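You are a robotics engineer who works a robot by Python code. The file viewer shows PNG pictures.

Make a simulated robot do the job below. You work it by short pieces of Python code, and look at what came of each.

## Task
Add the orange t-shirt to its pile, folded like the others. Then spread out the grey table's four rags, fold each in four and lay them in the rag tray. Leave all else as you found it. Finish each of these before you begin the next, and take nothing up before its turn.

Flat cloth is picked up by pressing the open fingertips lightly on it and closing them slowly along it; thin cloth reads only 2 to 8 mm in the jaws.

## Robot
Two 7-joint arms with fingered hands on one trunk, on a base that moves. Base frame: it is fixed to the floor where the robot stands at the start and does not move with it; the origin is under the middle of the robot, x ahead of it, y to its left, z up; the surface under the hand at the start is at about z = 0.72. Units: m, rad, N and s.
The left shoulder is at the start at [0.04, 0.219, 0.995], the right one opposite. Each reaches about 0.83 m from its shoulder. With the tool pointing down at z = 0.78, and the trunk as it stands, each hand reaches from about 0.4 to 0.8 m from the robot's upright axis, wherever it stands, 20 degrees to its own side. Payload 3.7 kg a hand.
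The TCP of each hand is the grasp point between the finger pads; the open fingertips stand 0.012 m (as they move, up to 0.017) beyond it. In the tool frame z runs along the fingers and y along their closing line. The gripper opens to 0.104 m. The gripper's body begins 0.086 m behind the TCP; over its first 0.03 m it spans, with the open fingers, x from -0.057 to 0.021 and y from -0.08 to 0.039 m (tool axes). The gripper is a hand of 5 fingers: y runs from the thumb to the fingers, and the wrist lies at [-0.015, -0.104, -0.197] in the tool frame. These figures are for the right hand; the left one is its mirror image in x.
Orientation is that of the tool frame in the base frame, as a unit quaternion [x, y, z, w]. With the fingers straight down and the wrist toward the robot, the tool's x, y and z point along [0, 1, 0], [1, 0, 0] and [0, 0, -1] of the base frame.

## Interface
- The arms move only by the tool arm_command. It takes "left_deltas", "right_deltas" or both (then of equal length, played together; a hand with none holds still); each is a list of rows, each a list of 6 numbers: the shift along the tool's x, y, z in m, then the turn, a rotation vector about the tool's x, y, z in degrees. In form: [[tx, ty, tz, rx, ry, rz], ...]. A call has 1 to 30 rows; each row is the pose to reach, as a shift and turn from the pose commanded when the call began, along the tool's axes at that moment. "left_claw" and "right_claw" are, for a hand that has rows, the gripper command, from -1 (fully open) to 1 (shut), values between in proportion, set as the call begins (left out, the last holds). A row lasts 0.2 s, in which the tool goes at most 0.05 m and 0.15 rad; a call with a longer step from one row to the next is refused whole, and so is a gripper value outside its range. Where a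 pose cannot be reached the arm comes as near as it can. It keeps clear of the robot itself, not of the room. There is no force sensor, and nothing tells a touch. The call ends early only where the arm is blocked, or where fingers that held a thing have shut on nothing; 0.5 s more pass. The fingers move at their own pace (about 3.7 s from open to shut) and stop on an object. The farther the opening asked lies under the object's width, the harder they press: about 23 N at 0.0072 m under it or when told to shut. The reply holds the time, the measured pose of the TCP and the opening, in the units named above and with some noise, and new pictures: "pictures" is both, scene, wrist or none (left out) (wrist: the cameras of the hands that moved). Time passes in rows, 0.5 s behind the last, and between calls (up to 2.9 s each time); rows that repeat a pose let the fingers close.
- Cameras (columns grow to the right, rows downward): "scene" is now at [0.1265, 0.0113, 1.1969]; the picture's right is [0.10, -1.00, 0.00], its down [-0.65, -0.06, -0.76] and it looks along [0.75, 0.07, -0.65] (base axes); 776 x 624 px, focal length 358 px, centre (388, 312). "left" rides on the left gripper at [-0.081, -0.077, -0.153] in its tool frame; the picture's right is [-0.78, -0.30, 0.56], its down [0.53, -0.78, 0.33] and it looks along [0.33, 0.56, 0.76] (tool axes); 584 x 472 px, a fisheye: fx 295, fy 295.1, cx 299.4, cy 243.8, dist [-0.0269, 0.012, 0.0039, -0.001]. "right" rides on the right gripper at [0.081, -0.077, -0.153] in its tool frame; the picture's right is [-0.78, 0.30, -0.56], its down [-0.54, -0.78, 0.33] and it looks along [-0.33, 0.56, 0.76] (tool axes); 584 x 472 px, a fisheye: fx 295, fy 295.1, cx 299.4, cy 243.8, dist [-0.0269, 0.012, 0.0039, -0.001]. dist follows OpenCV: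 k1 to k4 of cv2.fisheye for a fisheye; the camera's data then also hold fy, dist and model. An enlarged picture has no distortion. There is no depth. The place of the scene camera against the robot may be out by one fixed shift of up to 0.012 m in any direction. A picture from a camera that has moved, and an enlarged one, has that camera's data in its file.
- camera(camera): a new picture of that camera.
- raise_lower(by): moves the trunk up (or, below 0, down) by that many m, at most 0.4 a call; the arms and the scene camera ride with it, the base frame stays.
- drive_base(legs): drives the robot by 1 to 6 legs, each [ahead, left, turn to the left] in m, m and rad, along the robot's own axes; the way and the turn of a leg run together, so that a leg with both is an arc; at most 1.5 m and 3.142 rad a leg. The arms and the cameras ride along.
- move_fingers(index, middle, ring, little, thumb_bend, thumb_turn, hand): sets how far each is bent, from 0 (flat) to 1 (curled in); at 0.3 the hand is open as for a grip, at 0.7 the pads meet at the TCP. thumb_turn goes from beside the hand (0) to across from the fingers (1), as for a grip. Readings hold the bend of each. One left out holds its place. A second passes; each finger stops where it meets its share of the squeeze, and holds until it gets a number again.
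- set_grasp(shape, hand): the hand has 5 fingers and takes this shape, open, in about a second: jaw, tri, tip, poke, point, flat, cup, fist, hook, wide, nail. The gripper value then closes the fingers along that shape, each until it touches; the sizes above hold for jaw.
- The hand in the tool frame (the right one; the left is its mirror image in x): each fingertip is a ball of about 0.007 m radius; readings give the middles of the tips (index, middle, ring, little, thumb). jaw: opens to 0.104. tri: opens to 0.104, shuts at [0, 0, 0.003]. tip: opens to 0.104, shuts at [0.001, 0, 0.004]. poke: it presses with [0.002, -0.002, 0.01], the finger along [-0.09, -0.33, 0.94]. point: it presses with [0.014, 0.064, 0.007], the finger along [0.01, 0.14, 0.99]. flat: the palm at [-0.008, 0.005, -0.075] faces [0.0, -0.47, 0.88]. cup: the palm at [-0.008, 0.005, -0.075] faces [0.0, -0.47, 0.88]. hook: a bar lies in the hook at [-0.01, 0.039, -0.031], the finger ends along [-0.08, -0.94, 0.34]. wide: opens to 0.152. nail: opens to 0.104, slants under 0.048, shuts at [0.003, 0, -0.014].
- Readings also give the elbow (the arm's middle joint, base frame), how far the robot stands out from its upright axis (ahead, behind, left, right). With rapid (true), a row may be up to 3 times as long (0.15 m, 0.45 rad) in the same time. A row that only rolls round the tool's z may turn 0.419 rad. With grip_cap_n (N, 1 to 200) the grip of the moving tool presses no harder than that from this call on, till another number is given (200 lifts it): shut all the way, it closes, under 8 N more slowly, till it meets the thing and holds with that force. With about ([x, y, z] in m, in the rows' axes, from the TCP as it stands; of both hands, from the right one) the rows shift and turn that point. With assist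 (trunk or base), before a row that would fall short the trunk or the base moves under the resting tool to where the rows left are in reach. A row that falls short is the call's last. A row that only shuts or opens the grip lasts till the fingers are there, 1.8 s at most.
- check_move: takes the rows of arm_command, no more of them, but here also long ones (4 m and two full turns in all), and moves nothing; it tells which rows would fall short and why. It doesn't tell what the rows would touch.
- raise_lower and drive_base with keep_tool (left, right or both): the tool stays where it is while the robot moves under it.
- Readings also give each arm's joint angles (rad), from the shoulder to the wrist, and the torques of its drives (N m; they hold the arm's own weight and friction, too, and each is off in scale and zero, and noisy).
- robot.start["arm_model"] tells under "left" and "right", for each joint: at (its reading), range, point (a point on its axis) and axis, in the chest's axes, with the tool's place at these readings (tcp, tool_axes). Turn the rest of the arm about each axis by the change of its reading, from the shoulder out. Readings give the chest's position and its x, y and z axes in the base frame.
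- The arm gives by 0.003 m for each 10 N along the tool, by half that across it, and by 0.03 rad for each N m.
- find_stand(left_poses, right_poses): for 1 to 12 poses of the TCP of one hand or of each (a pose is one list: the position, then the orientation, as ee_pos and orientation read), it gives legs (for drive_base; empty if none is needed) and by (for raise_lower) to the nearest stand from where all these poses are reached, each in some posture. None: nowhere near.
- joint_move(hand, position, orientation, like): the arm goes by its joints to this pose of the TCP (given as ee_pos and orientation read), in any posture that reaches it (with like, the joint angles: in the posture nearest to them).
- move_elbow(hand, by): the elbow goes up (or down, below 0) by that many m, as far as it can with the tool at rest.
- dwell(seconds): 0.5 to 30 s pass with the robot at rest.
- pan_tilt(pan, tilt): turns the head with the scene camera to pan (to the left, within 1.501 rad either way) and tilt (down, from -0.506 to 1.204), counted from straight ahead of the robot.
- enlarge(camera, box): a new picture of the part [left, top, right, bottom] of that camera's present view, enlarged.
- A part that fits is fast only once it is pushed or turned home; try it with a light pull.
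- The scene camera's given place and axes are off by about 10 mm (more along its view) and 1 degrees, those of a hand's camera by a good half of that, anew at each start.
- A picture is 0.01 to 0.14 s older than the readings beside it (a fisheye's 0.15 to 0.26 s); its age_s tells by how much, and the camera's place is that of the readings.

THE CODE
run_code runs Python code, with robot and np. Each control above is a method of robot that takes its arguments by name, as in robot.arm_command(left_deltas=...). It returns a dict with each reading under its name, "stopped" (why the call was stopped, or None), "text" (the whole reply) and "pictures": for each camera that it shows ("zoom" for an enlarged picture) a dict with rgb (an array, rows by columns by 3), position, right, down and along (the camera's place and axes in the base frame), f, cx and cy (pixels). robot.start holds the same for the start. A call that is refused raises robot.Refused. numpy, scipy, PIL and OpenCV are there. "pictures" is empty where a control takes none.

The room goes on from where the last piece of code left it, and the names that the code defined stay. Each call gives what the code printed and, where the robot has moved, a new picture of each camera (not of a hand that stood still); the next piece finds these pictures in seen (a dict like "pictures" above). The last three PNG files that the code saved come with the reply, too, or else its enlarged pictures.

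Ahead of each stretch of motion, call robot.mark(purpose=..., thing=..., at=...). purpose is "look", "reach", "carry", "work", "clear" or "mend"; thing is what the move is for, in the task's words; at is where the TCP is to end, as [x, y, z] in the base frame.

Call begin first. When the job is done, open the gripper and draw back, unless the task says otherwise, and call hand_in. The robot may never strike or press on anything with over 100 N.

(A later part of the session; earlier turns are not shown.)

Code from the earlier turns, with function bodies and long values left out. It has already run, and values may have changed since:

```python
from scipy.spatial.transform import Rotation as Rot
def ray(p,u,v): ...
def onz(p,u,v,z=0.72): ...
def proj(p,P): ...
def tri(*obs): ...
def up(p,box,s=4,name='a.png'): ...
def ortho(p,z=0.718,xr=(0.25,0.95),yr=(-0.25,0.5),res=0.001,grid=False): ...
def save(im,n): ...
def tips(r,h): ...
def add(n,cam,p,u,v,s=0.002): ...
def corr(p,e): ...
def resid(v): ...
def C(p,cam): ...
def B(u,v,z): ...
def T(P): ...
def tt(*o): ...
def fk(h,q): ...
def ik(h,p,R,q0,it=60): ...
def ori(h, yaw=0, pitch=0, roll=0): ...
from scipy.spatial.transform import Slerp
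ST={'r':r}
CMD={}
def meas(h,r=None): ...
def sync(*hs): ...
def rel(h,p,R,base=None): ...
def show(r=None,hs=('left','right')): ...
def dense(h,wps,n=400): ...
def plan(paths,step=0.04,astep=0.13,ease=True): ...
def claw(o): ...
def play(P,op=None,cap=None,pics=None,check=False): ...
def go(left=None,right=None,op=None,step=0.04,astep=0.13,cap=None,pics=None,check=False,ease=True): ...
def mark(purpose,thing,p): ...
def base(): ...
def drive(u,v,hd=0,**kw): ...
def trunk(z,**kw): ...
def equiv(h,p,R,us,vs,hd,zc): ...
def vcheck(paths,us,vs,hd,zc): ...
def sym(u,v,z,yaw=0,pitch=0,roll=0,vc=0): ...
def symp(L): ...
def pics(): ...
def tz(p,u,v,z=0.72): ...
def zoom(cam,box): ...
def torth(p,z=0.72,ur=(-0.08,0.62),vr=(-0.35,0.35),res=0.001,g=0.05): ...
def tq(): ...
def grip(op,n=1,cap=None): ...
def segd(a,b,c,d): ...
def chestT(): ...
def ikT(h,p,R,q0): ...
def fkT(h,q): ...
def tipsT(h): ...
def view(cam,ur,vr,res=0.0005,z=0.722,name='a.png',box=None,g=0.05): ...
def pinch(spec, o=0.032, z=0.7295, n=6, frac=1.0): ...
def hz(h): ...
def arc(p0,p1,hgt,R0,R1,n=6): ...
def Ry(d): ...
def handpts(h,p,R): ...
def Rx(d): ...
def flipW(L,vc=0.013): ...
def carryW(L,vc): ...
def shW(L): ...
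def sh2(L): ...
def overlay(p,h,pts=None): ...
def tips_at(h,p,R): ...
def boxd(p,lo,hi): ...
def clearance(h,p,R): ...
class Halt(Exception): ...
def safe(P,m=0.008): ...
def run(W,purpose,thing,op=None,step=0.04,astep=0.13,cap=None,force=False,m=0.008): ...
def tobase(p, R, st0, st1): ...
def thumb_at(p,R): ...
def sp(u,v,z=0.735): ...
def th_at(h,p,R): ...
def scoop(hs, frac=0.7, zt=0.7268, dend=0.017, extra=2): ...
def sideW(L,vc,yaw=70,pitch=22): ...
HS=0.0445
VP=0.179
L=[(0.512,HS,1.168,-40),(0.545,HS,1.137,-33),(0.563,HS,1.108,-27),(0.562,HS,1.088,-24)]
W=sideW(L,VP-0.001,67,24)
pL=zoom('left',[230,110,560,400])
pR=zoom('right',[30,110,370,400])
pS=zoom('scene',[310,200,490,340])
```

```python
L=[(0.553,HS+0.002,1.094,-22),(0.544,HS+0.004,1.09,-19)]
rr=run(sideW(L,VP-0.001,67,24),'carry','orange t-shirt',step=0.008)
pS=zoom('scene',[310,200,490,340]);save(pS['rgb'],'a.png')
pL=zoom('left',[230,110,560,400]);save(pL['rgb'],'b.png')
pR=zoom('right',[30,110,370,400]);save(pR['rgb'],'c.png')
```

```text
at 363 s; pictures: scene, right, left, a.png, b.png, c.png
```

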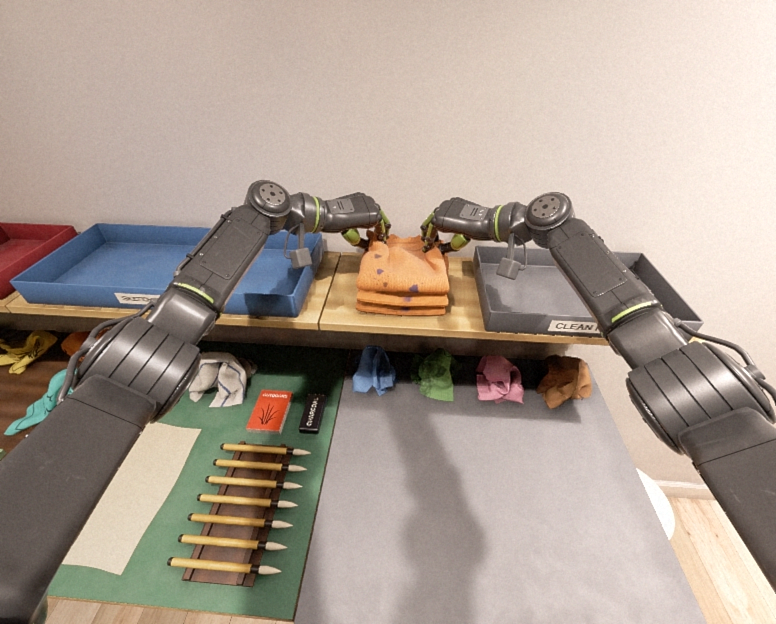

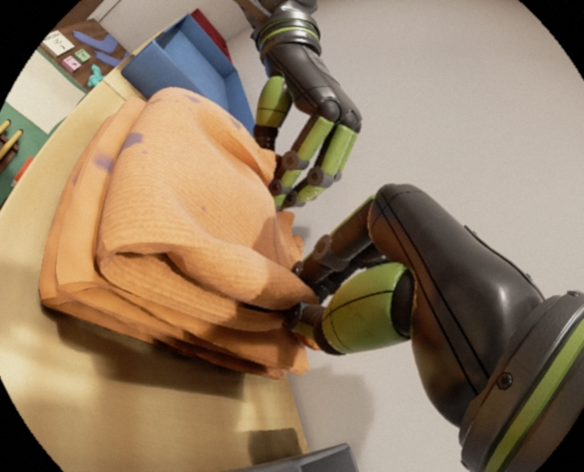

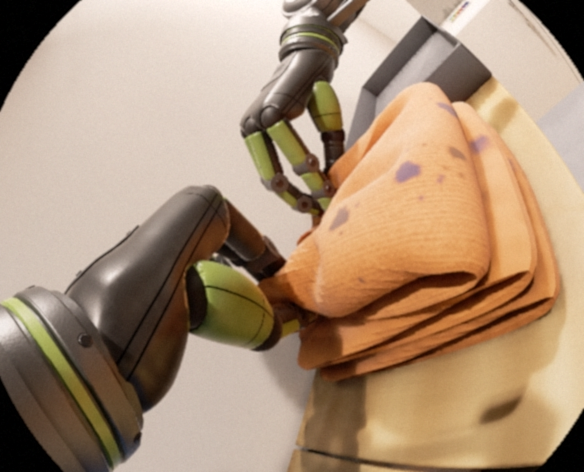

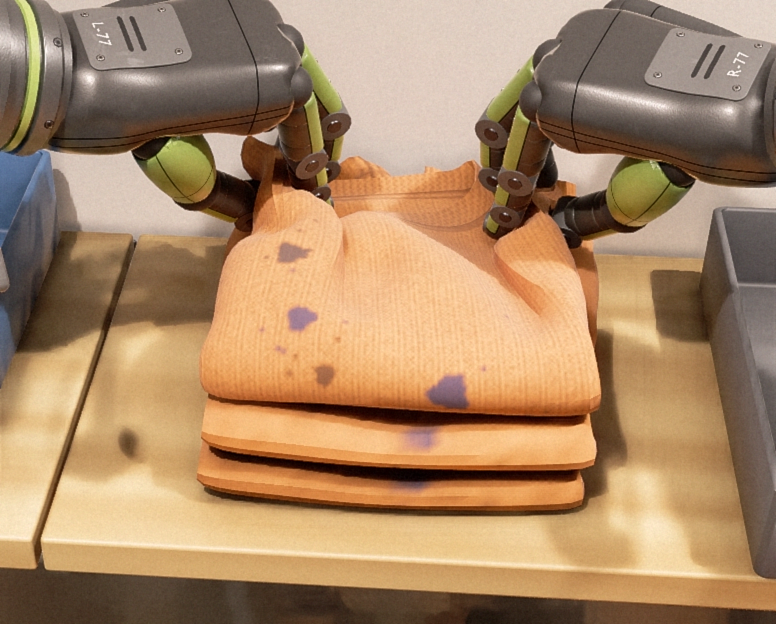

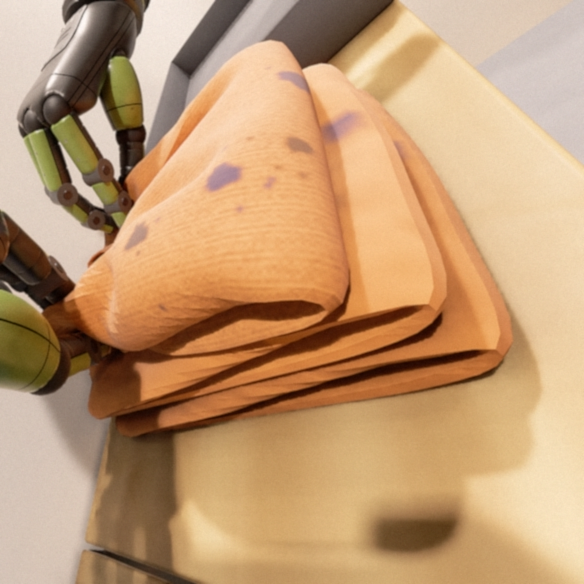

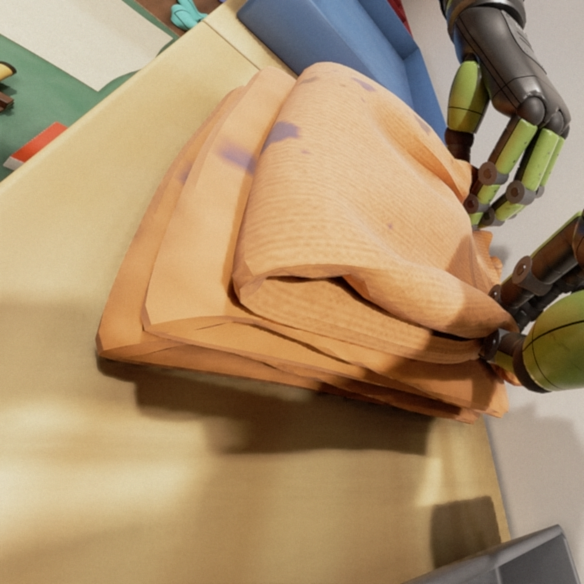

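```python
show()
P={}
for h in('left','right'):
    p,R=CMD[h];y=R[:,1]
    out=np.array([-y[0]*0.3,-y[1],abs(y[2])])
    P[h]=[(p+out*min(0.0056*(i+1),0.04)/2+np.array([0,0,0.002*min(1,(i+1)/3)]),R) for i in range(8)]
print(safe(P))
mark('clear','orange t-shirt',P['right'][-1][0])
rr=play(P,{'left':0.043,'right':0.043})
print(tipsT('right'),tipsT('left'))
pS=zoom('scene',[310,200,490,340]);save(pS['rgb'],'a.png')
pL=zoom('left',[230,110,560,400]);save(pL['rgb'],'b.png')
pR=zoom('right',[30,110,370,400]);save(pR['rgb'],'c.png')
```

```text
left p [0.5437 0.2251 1.0904] err [-0.3 -1.4  0.4] ang 0.3 open 0.0 q [1.269, 0.25, -0.703, 0.705, 1.712, -0.984, -1.339] elb [0.1579 0.4425 1.1561]
right p [0.5457 0.1289 1.0916] err [ 1.7 -0.6  1.6] ang 0.4 open 0.0 q [1.286, 0.206, -0.784, 0.707, 1.738, -0.901, -1.3] elb [ 0.1631 -0.1127  1.1589]
t 362.5 stopped None chest [-0.1774  0.1572  1.233 ]
True
[[0.544  0.1385 1.1106]
 [0.5589 0.1323 1.1159]
 [0.5713 0.1259 1.1251]
 [0.5798 0.1166 1.1397]
 [0.5372 0.0875 1.0845]] [[0.5452 0.2147 1.1117]
 [0.56   0.2209 1.118 ]
 [0.5728 0.2291 1.126 ]
 [0.5808 0.2374 1.1412]
 [0.5386 0.2654 1.0859]]
at 365 s; pictures: scene, right, left, a.png, b.png, c.png
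```

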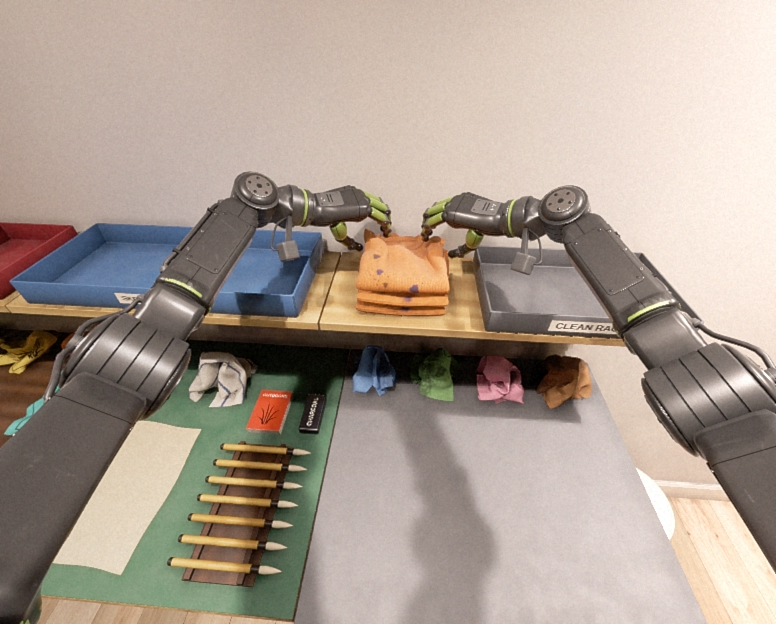

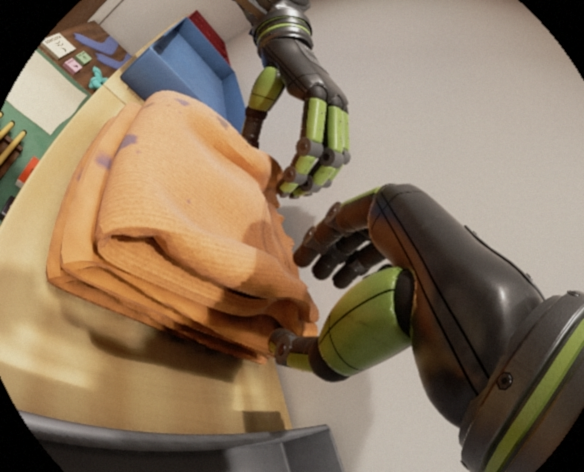

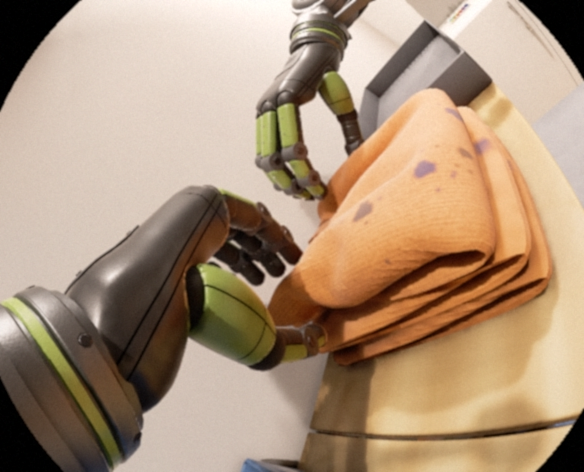

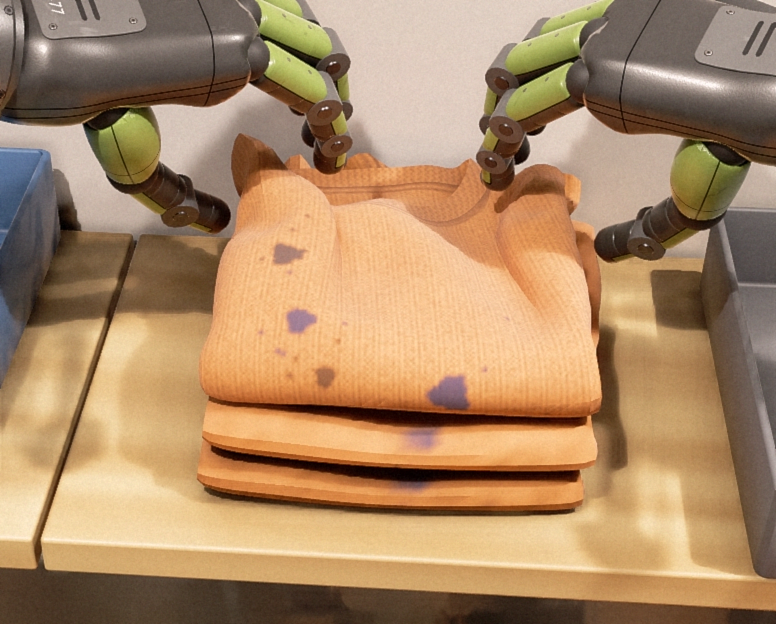

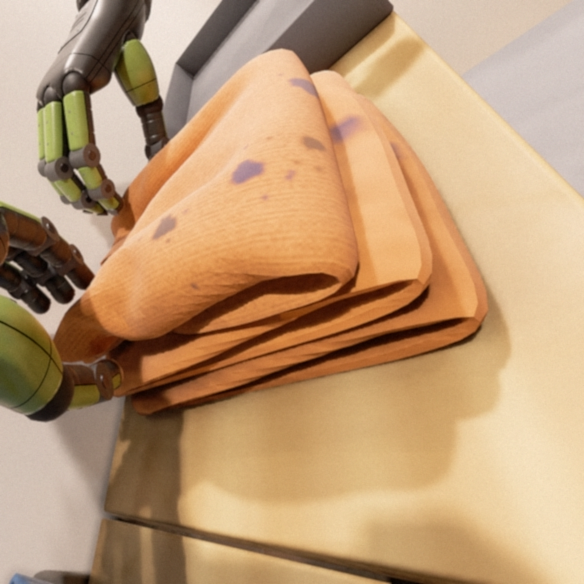

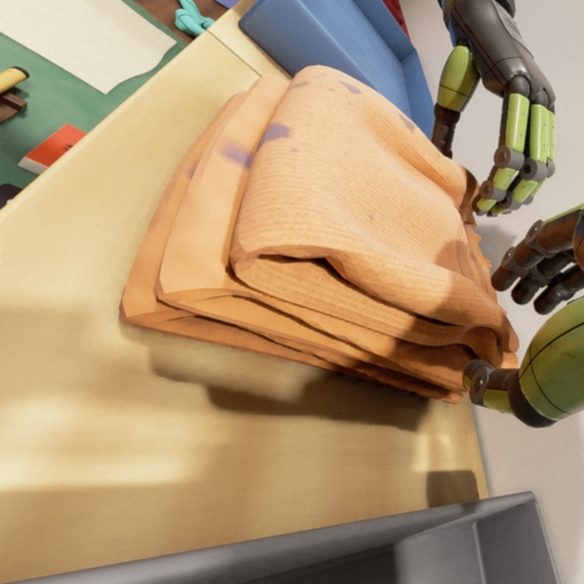

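```python
pl,Rl=CMD['left'];pr,Rr=CMD['right']
Rl2=Ry(-19)@ori('left',67,16)
def tip_at(h,i,p,R): return np.array(p,float)-R@np.array(ST['r'][h+'_fingertips'])[i]
Wl=[(tip_at('left',0,(0.545,0.226,1.106),Rl),Rl),(tip_at('left',0,(0.545,0.245,1.102),Rl2),Rl2),(tip_at('left',0,(0.545,0.263,1.100),Rl2),Rl2)]
Wr=[(pr+[-0.002,-0.004,0.015],Rr),(pr+[-0.015,-0.015,0.035],Rr),(pr+[-0.035,-0.03,0.05],Rr)]
for p,R in Wl: print(p+R@np.array(ST['r']['left_fingertips'])[4])
rr=run({'left':Wl,'right':Wr},'work','orange t-shirt',step=0.012)
pS=zoom('scene',[310,200,490,340]);save(pS['rgb'],'a.png')
pL=zoom('left',[230,110,560,400]);save(pL['rgb'],'b.png')
pR=zoom('right',[60,110,340,390]);save(pR['rgb'],'c.png')
```

```text
[0.5384 0.2766 1.0801]
[0.535  0.298  1.0829]
[0.535  0.316  1.0809]
at 368 s; pictures: scene, right, left, a.png, b.png, c.png
```

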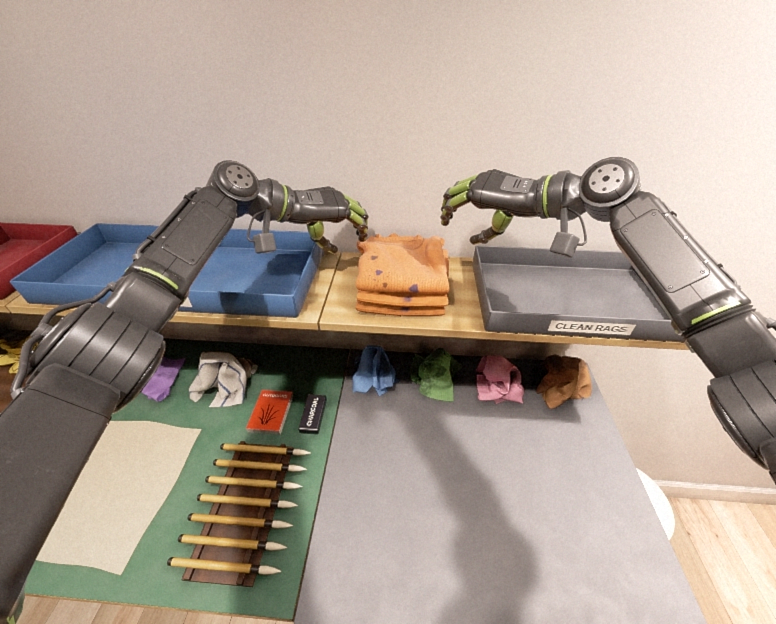

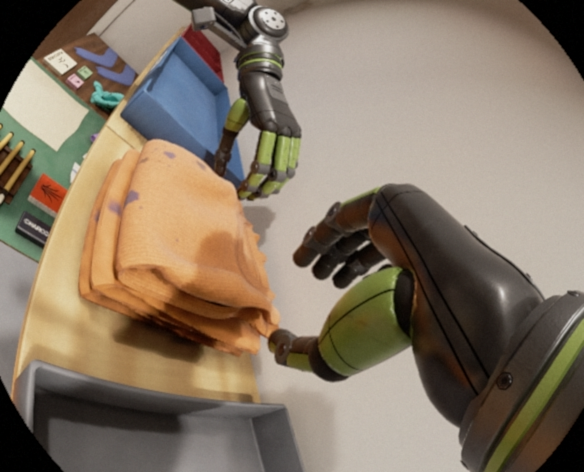

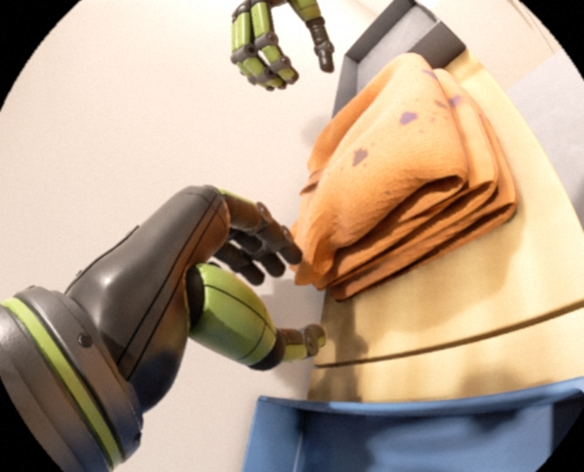

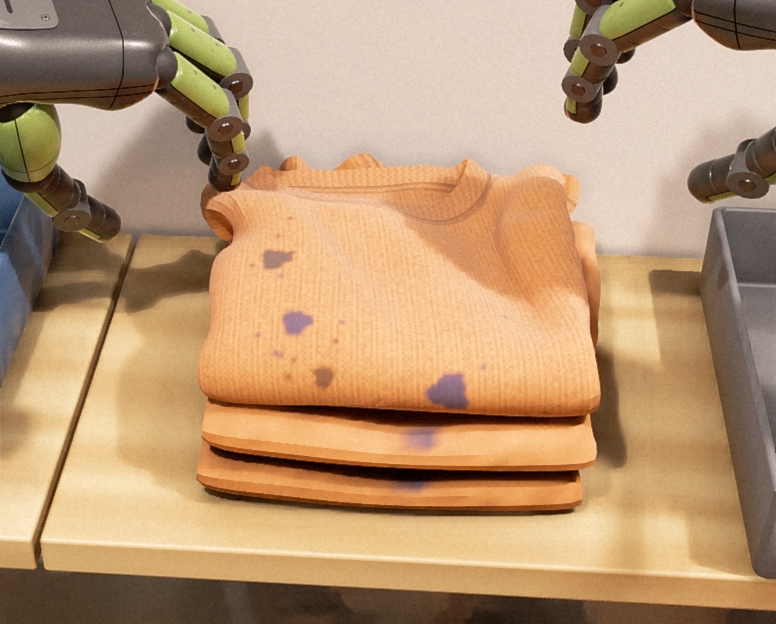

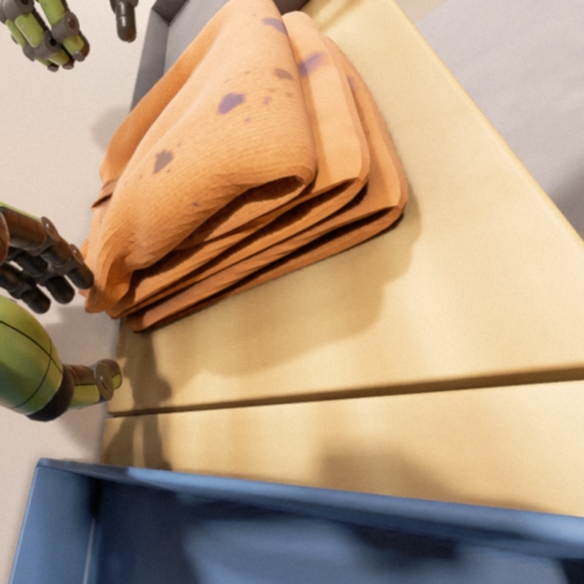

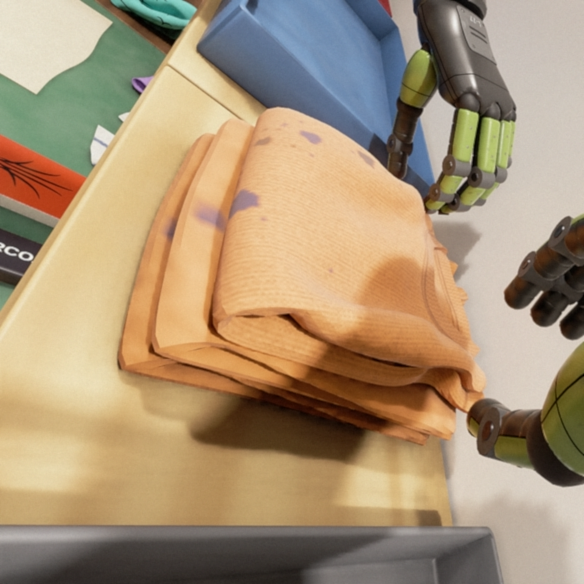

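```python
pl,Rl=CMD['left']
rr=run({'left':[(pl+[0,0.002,0.015],Rl),(pl+[-0.015,0.004,0.04],Rl),(pl+[-0.035,0.0,0.058],Rl)]},'clear','orange t-shirt',step=0.025)
pS=zoom('scene',[330,210,470,330]);save(pS['rgb'],'a.png')
pL=zoom('left',[270,90,510,330]);save(pL['rgb'],'b.png')
pR=zoom('right',[60,120,300,360]);save(pR['rgb'],'c.png')
```

```text
at 369 s; pictures: scene, left, a.png, b.png, c.png
```

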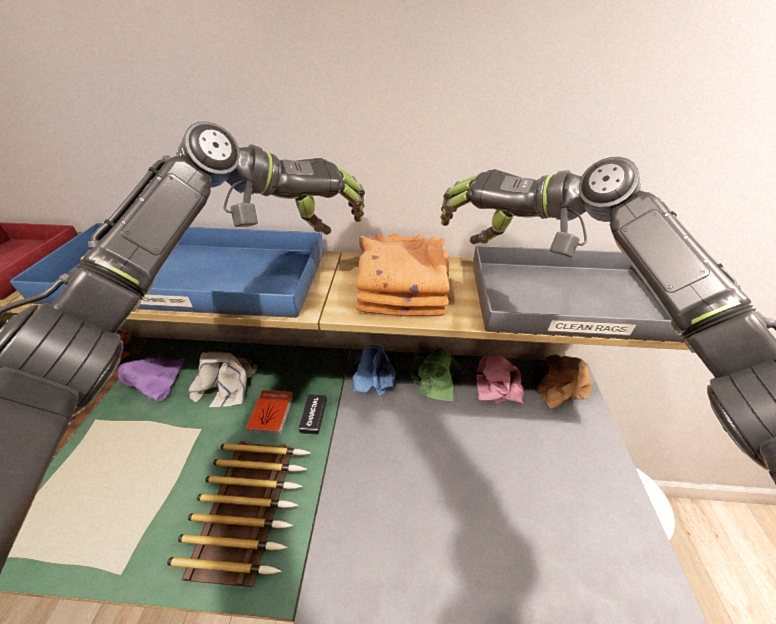

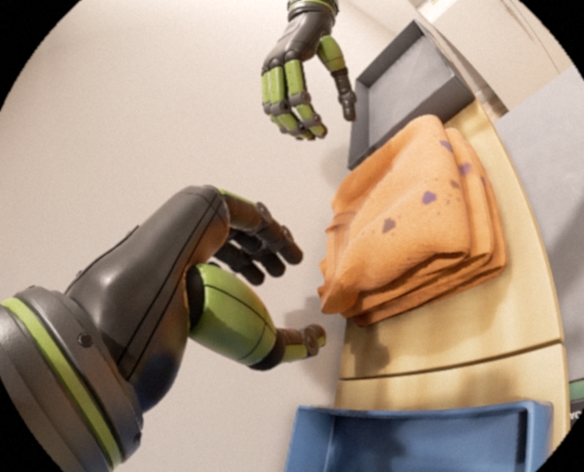

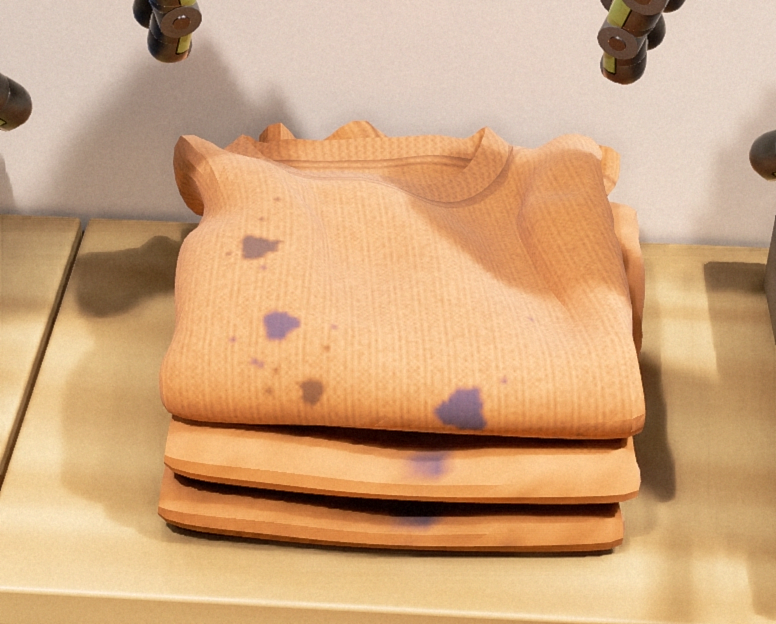

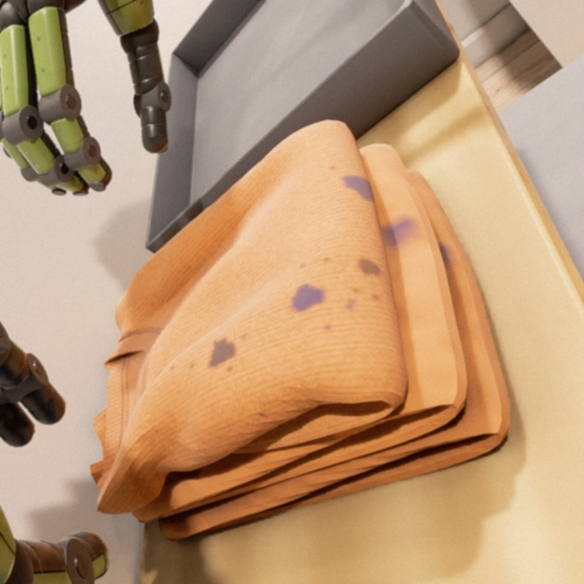

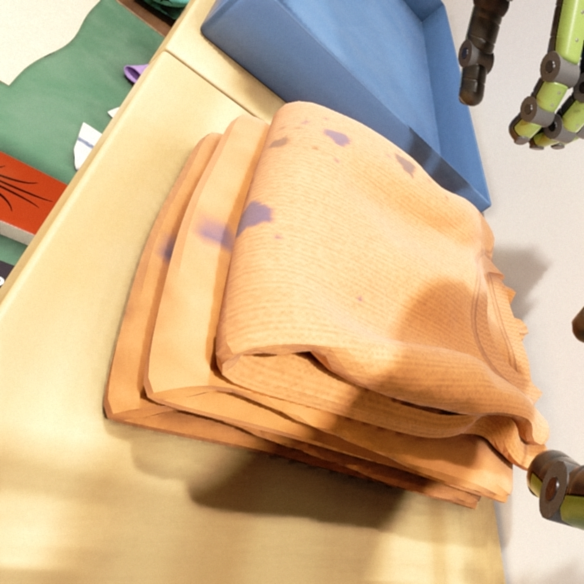

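```python
for nm,l,r,s in [('stain1',(222,352),(405,165),(259,246)),('stain2',(308,297),(337,137),(280,325)),('stain3',(358,186),(254,215),(461,408)),('pile stain',(398,232),(215,234),(427,464)),('dot',None,(360,299),(531,319)),('collarR',(104,364),(535,389),(485,128)),('L shoulder',(100,508),None,(184,137)),('R sh',None,(548,436),(575,135)),('hem peak',(93,425),(527,325),(360,121))]:
    A=[(pS,*s)]
    if l: A.append((pL,*l))
    if r: A.append((pR,*r))
    print(nm,tt(*A))
```

```text
stain1 (array([0.4692, 0.2285, 1.1108]), array([0.0015, 0.0017, 0.0003]))
stain2 (array([0.435 , 0.2182, 1.1035]), array([0.002 , 0.0018, 0.0003]))
stain3 (array([0.4168, 0.1586, 1.0885]), array([0.0028, 0.0027, 0.0002]))
pile stain (array([0.4169, 0.1681, 1.0644]), array([0.0025, 0.0025, 0.0003]))
dot (array([0.4565, 0.138 , 1.0948]), array([0.0009, 0.0009]))
collarR (array([0.5959, 0.1542, 1.0888]), array([0.0006, 0.0023, 0.0018]))
L shoulder (array([0.5638, 0.2673, 1.0973]), array([0.0008, 0.0008]))
R sh (array([0.5898, 0.1193, 1.0907]), array([0.0005, 0.0005]))
hem peak (array([0.5954, 0.2031, 1.0911]), array([0.0017, 0.0009, 0.0008]))
at 369 s; pictures: none, as the robot has not moved
```

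```python
pl,Rl=CMD['left'];pr,Rr=CMD['right']
RF=ori('left',12,27)
sl=Slerp([0,1],Rot.from_matrix([Rl,RF]))
Wl=[((0.47,0.26,1.16),sl(0.45).as_matrix()),((0.44,0.215,1.15),RF)]
Rr2=ori('right',35,20);sr=Slerp([0,1],Rot.from_matrix([Rr,Rr2]))
Wr=[((0.41,0.04,1.16),sr(0.5).as_matrix()),((0.27,-0.02,1.12),Rr2)]
rr=run({'left':Wl,'right':Wr},'work','orange t-shirt',step=0.04)
rr=robot.set_grasp(shape='flat',hand='left');ST['r']=rr
print(tipsT('left'));show()
```

```text
[[0.5094 0.1857 1.2153]
 [0.5234 0.2066 1.2089]
 [0.5176 0.2291 1.2076]
 [0.4987 0.2559 1.2156]
 [0.4549 0.1628 1.2181]]
left p [0.4391 0.2135 1.1515] err [-0.9 -1.5  1.5] ang 0.4 open 0.0 q [1.234, 0.445, -0.963, 1.758, 0.468, -1.304, 0.831] elb [0.1369 0.4987 1.1481]
right p [ 0.2688 -0.022   1.1202] err [-1.2 -2.   0.2] ang 0.2 open 0.0448 q [1.086, 1.223, -0.867, 2.283, 1.192, -0.946, 0.478] elb [-0.0272 -0.3547  1.188 ]
t 372.7 stopped None chest [-0.1797  0.156   1.2332]
at 373 s; pictures: scene, right, left
```

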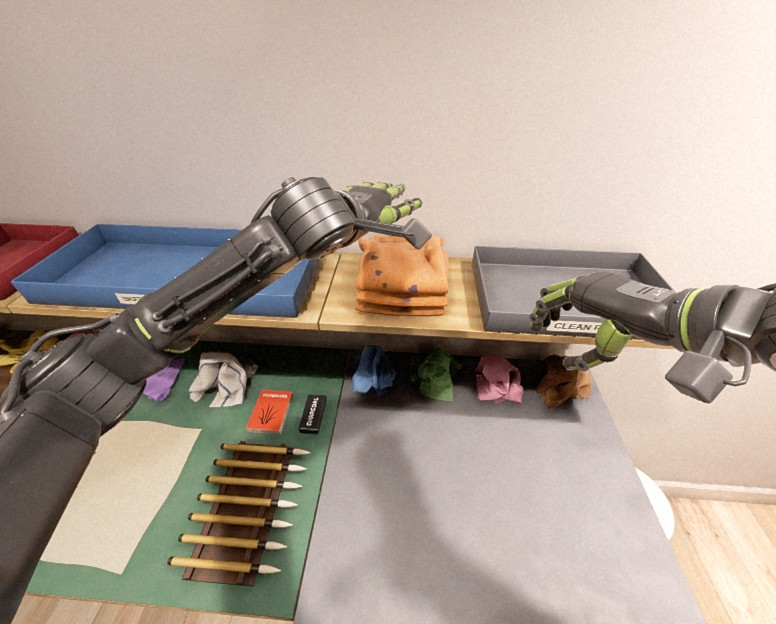

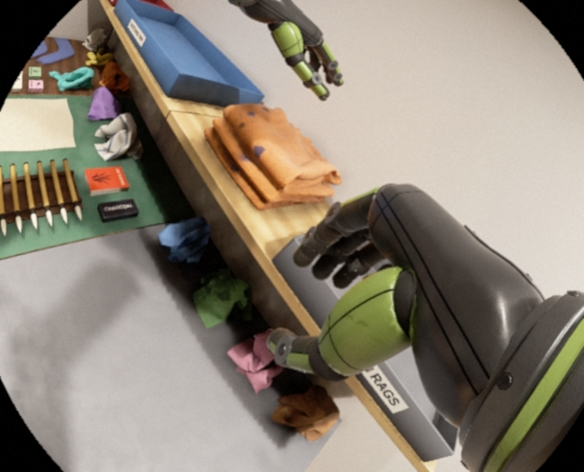

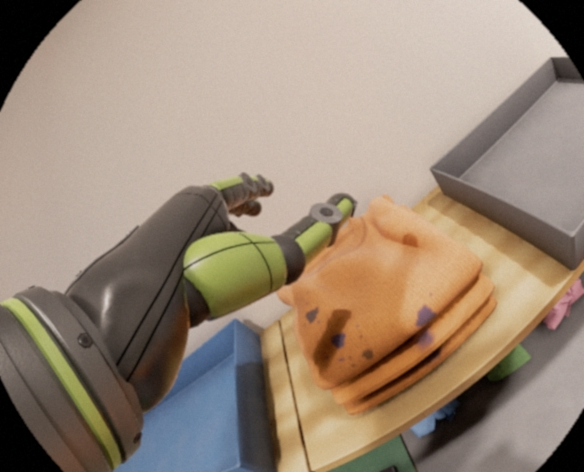

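```python
RF=ori('left',12,32)
P=plan({'left':[((0.468,0.21,1.09),RF),((0.473,0.21,1.045),RF),((0.473,0.21,1.023),RF)]},0.022)
P['left']+= [P['left'][-1]]*2
P2=[((0.473,0.21,1.03),RF),((0.472,0.21,1.05),RF),((0.465,0.21,1.08),RF),((0.44,0.212,1.10),RF),((0.40,0.216,1.11),RF),((0.36,0.22,1.11),RF),((0.335,0.224,1.105),RF)]
P['left']+=[(np.array(p),R) for p,R in P2]
for p,R in P['left'][::3]:
    a,w,c=handpts('left',p,R);print(p,w,c)
rr=robot.check_move(left_deltas=[rel('left',*x) for x in P['left']]);print(rr['text'][:100])
if 'every row' in rr['text']:
    mark('work','orange t-shirt',(0.473,0.21,1.023))
    rr=play(P)
pS=zoom('scene',[330,210,470,330]);save(pS['rgb'],'a.png')
pR=zoom('right',[190,80,360,230]);save(pR['rgb'],'c.png')
pL=C(robot.camera(camera='left')['pictures']['left'],'left');save(pL['rgb'],'b.png')
```

```text
[0.446  0.2138 1.1412] [0.2693 0.2667 1.2671] [0.2928 0.1636 1.2407]
[0.4699 0.21   1.0786] [0.2847 0.2647 1.1906] [0.3099 0.1612 1.1675]
[0.473 0.21  1.023] [0.2877 0.2647 1.135 ] [0.313  0.1612 1.1119]
[0.473 0.21  1.03 ] [0.2877 0.2647 1.142 ] [0.313  0.1612 1.1189]
[0.44  0.212 1.1  ] [0.2547 0.2667 1.212 ] [0.28   0.1632 1.1889]
[0.335 0.224 1.105] [0.1497 0.2787 1.217 ] [0.175  0.1752 1.1939]
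every row is in reach
left fingertips at the last pose, as now bent (base frame): [[0.728, 0.282, 1.
at 377 s; pictures: scene, left, a.png, c.png, b.png
```

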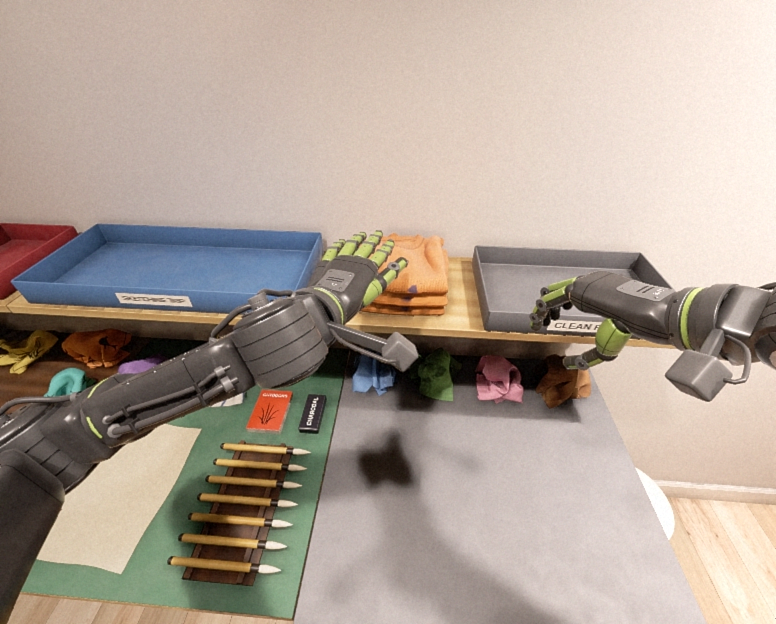

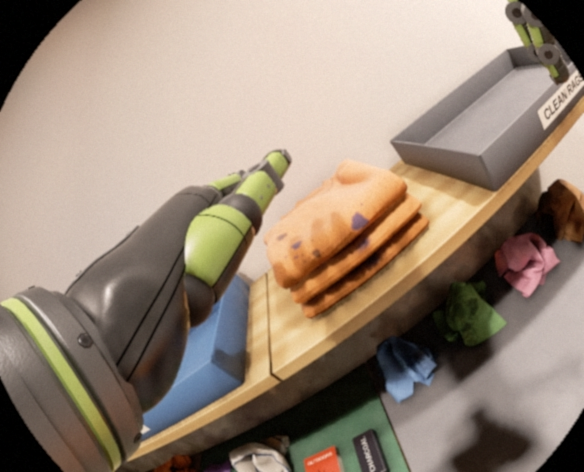

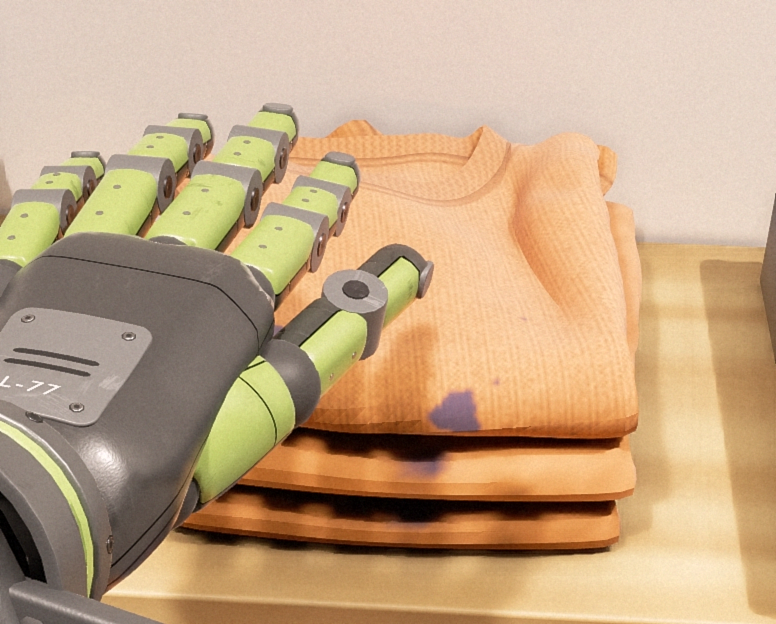

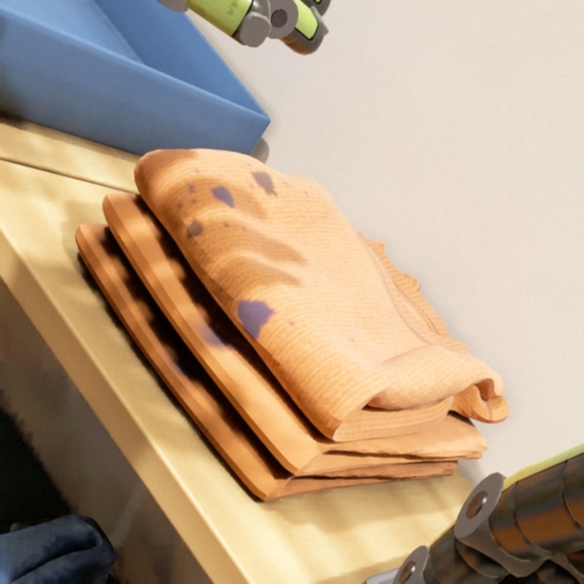

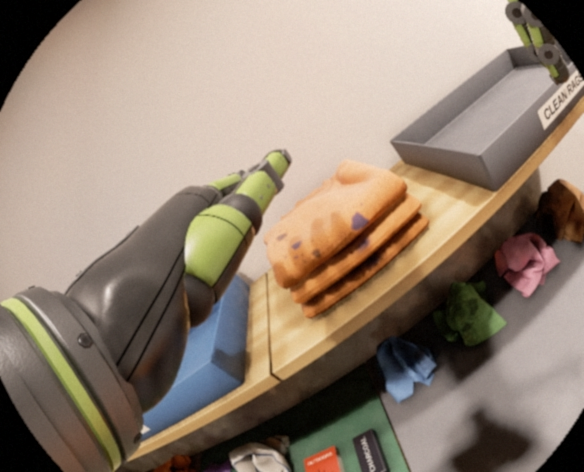

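```python
pL=zoom('left',[250,150,440,330]);save(pL['rgb'],'b.png')
pS2=zoom('scene',[340,330,600,420]);save(pS2['rgb'],'a.png')
pR2=zoom('right',[140,200,360,450]);save(pR2['rgb'],'c.png')
pL0=C(robot.camera(camera='left')['pictures']['left'],'left')
for nm,l,r in [('stain1',(281,236),(264,182)),('stain2',(296,245),(223,196)),('stain3',(359,221),(254,317))]:
    print(nm,tt((pL0,*l),(pR,*r)))
```

```text
stain1 (array([0.4695, 0.231 , 1.1006]), array([0.0017, 0.0017]))
stain2 (array([0.4369, 0.22  , 1.0944]), array([0.0014, 0.0014]))
stain3 (array([0.4162, 0.1592, 1.0819]), array([0.0014, 0.0014]))
at 377 s; pictures: b.png, a.png, c.png
```

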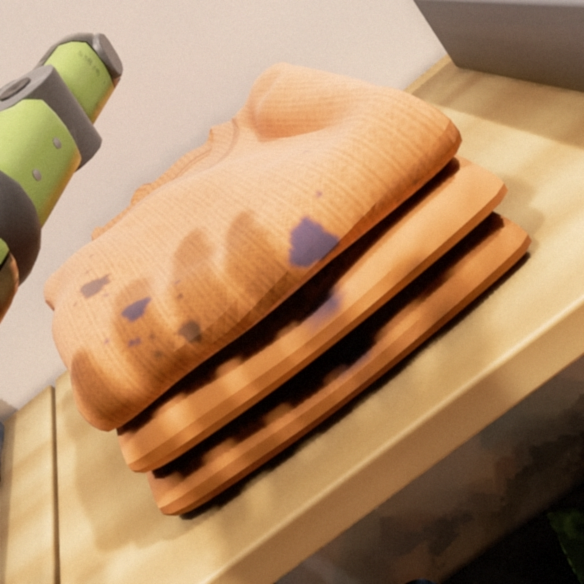

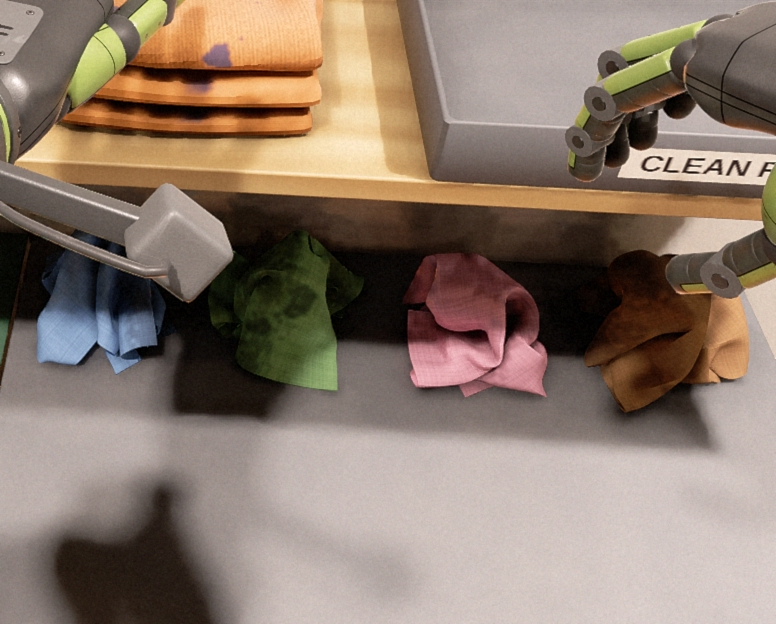

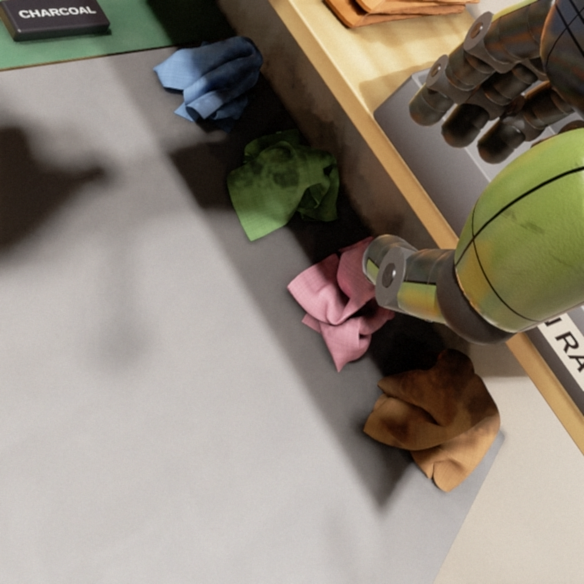

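```python
mark('reach','rags',(0.2,-0.18,0.93))
rr=robot.set_grasp(shape='jaw',hand='left');ST['r']=rr
drive(-0.27,0.0,0)
print({h:clearance(h,CMD[h][0]-[0,0,0.11],CMD[h][1]) for h in CMD})
trunk(1.02)
show()
pS=zoom('scene',[270,230,560,360]);save(pS['rgb'],'a.png')
```

```text
base [-0.275  0.008  0.113] None
{'left': {'shelf': np.float64(0.11984552606672944), 'tray': np.float64(0.23149440904437418), 'table': np.float64(0.32018465693138637), 'wall': np.float64(0.36184552606672943)}, 'right': {'shelf': np.float64(0.16450920178351114), 'tray': np.float64(0.2488629270355635), 'table': np.float64(0.36004170999491664), 'wall': np.float64(0.4028736169898236)}}
trunk [0.0421, 0.1576, 1.0214] None
left p [0.2441 0.0687 0.895 ] err [0. 0. 0.] ang 0.0 open 0.0998 q [0.997, 0.588, -0.988, 2.227, 0.225, -1.44, 1.019] elb [0.003  0.3854 0.8829]
right p [ 0.1791 -0.1758  0.9093] err [0. 0. 0.] ang 0.0 open 0.0448 q [1.086, 1.218, -0.866, 2.276, 1.194, -0.949, 0.473] elb [-0.116  -0.5075  0.976 ]
t 382.7 stopped None chest [-0.2711  0.0027  1.0214]
at 383 s; pictures: scene, right, left, a.png
```

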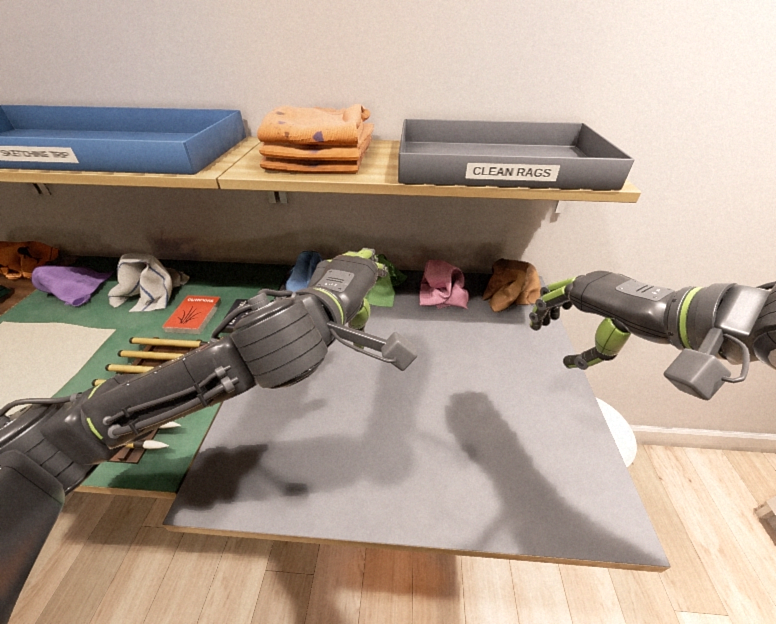

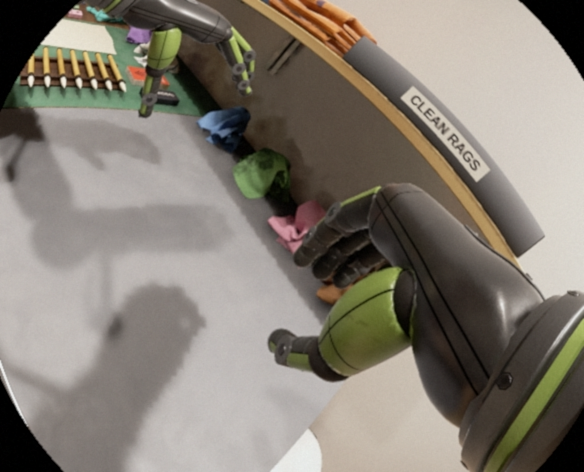

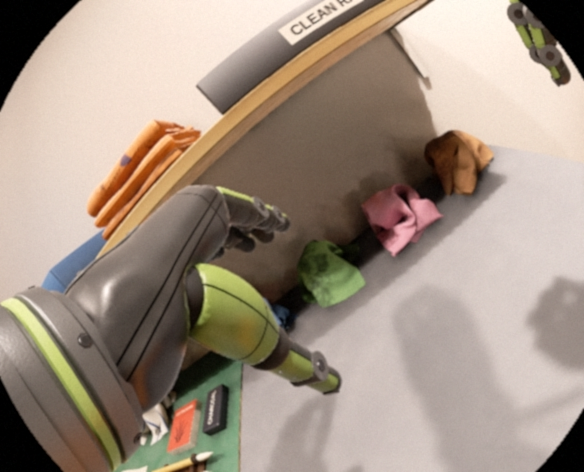

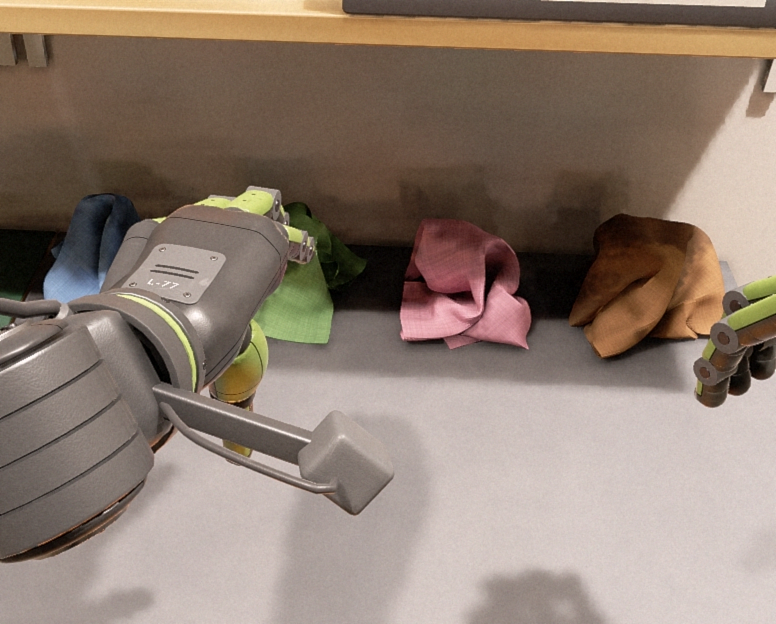

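```python
def bright(im,g=0.7): return (255*(im/255.0)**g).astype(np.uint8)
pL=zoom('left',[285,165,455,335]);save(bright(pL['rgb']),'b.png')
pR=zoom('right',[190,100,340,250]);save(bright(pR['rgb']),'c.png')
pS=zoom('scene',[360,240,550,330]);save(bright(pS['rgb']),'a.png')
```

```text
at 383 s; pictures: b.png, c.png, a.png
```

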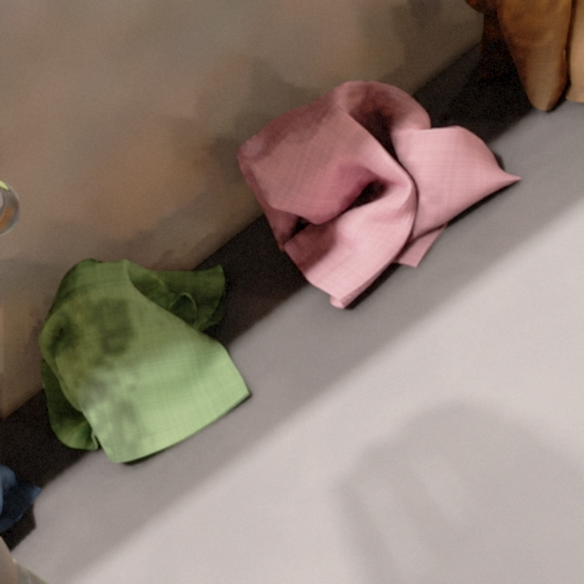

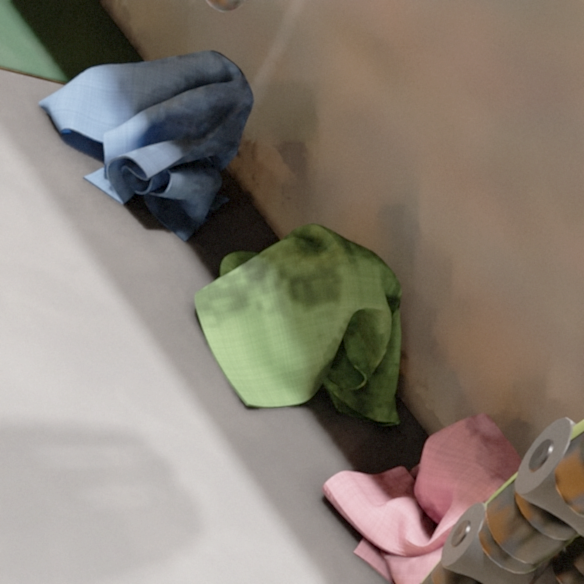

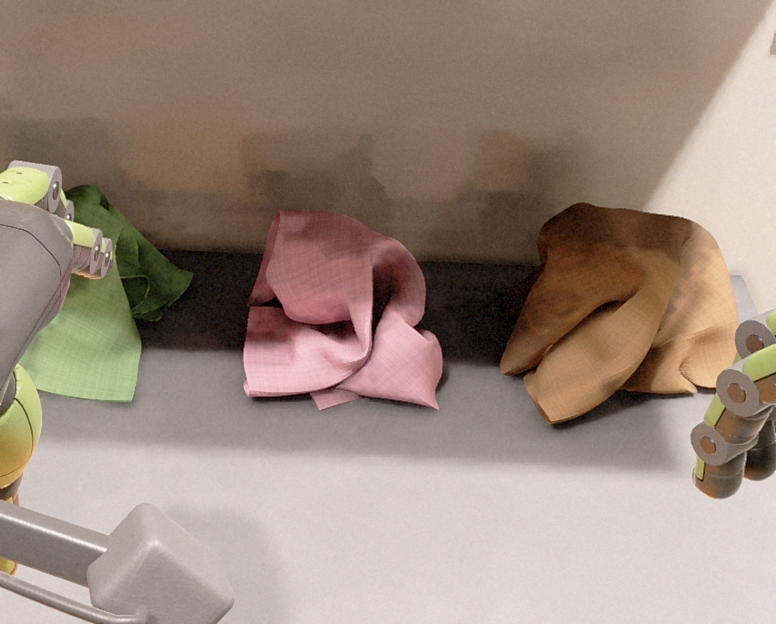

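```python
print('g corner',tt((pL,250,395),(pR,247,406),(pS,133,402)))
print('g right edge',tt((pL,220,343),(pR,305,402),(pS,142,343)))
print('g front-left',tt((pL,116,462),(pR,196,297)))
print('g back corner',tt((pL,222,267),(pR,398,424),(pS,192,272)))
print('g top',tt((pL,90,260),(pR,312,225)))
print('p corner R',tt((pL,521,178),(pS,438,409)))
print('p corner mid',tt((pL,416,267),(pS,319,409),(pR,354,552)))
print('p front-left',tt((pL,342,307),(pS,249,397),(pR,324,490)))
print('p top',tt((pL,238,152),(pS,280,211),(pR,482,414)))
```

```text
g corner (array([0.4633, 0.0469, 0.7154]), array([0.0005, 0.0017, 0.0022]))
g right edge (array([0.5133, 0.0446, 0.7177]), array([0.0011, 0.0036, 0.0026]))
g front-left (array([0.4812, 0.1268, 0.7177]), array([0.0012, 0.0012]))
g back corner (array([0.5849, 0.0177, 0.7185]), array([0.0015, 0.003 , 0.0034]))
g top (array([0.423 , 0.0577, 0.8393]), array([0.0051, 0.0051]))
p corner R (array([ 0.4661, -0.1199,  0.7204]), array([0.0012, 0.0012]))
p corner mid (array([ 0.4663, -0.056 ,  0.7146]), array([0.0009, 0.0023, 0.0019]))
p front-left (array([ 0.4715, -0.0169,  0.7179]), array([0.0002, 0.001 , 0.0011]))
p top (array([ 0.5474, -0.0291,  0.7884]), array([0.0008, 0.003 , 0.0032]))
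at 383 s; pictures: none, as the robot has not moved
```

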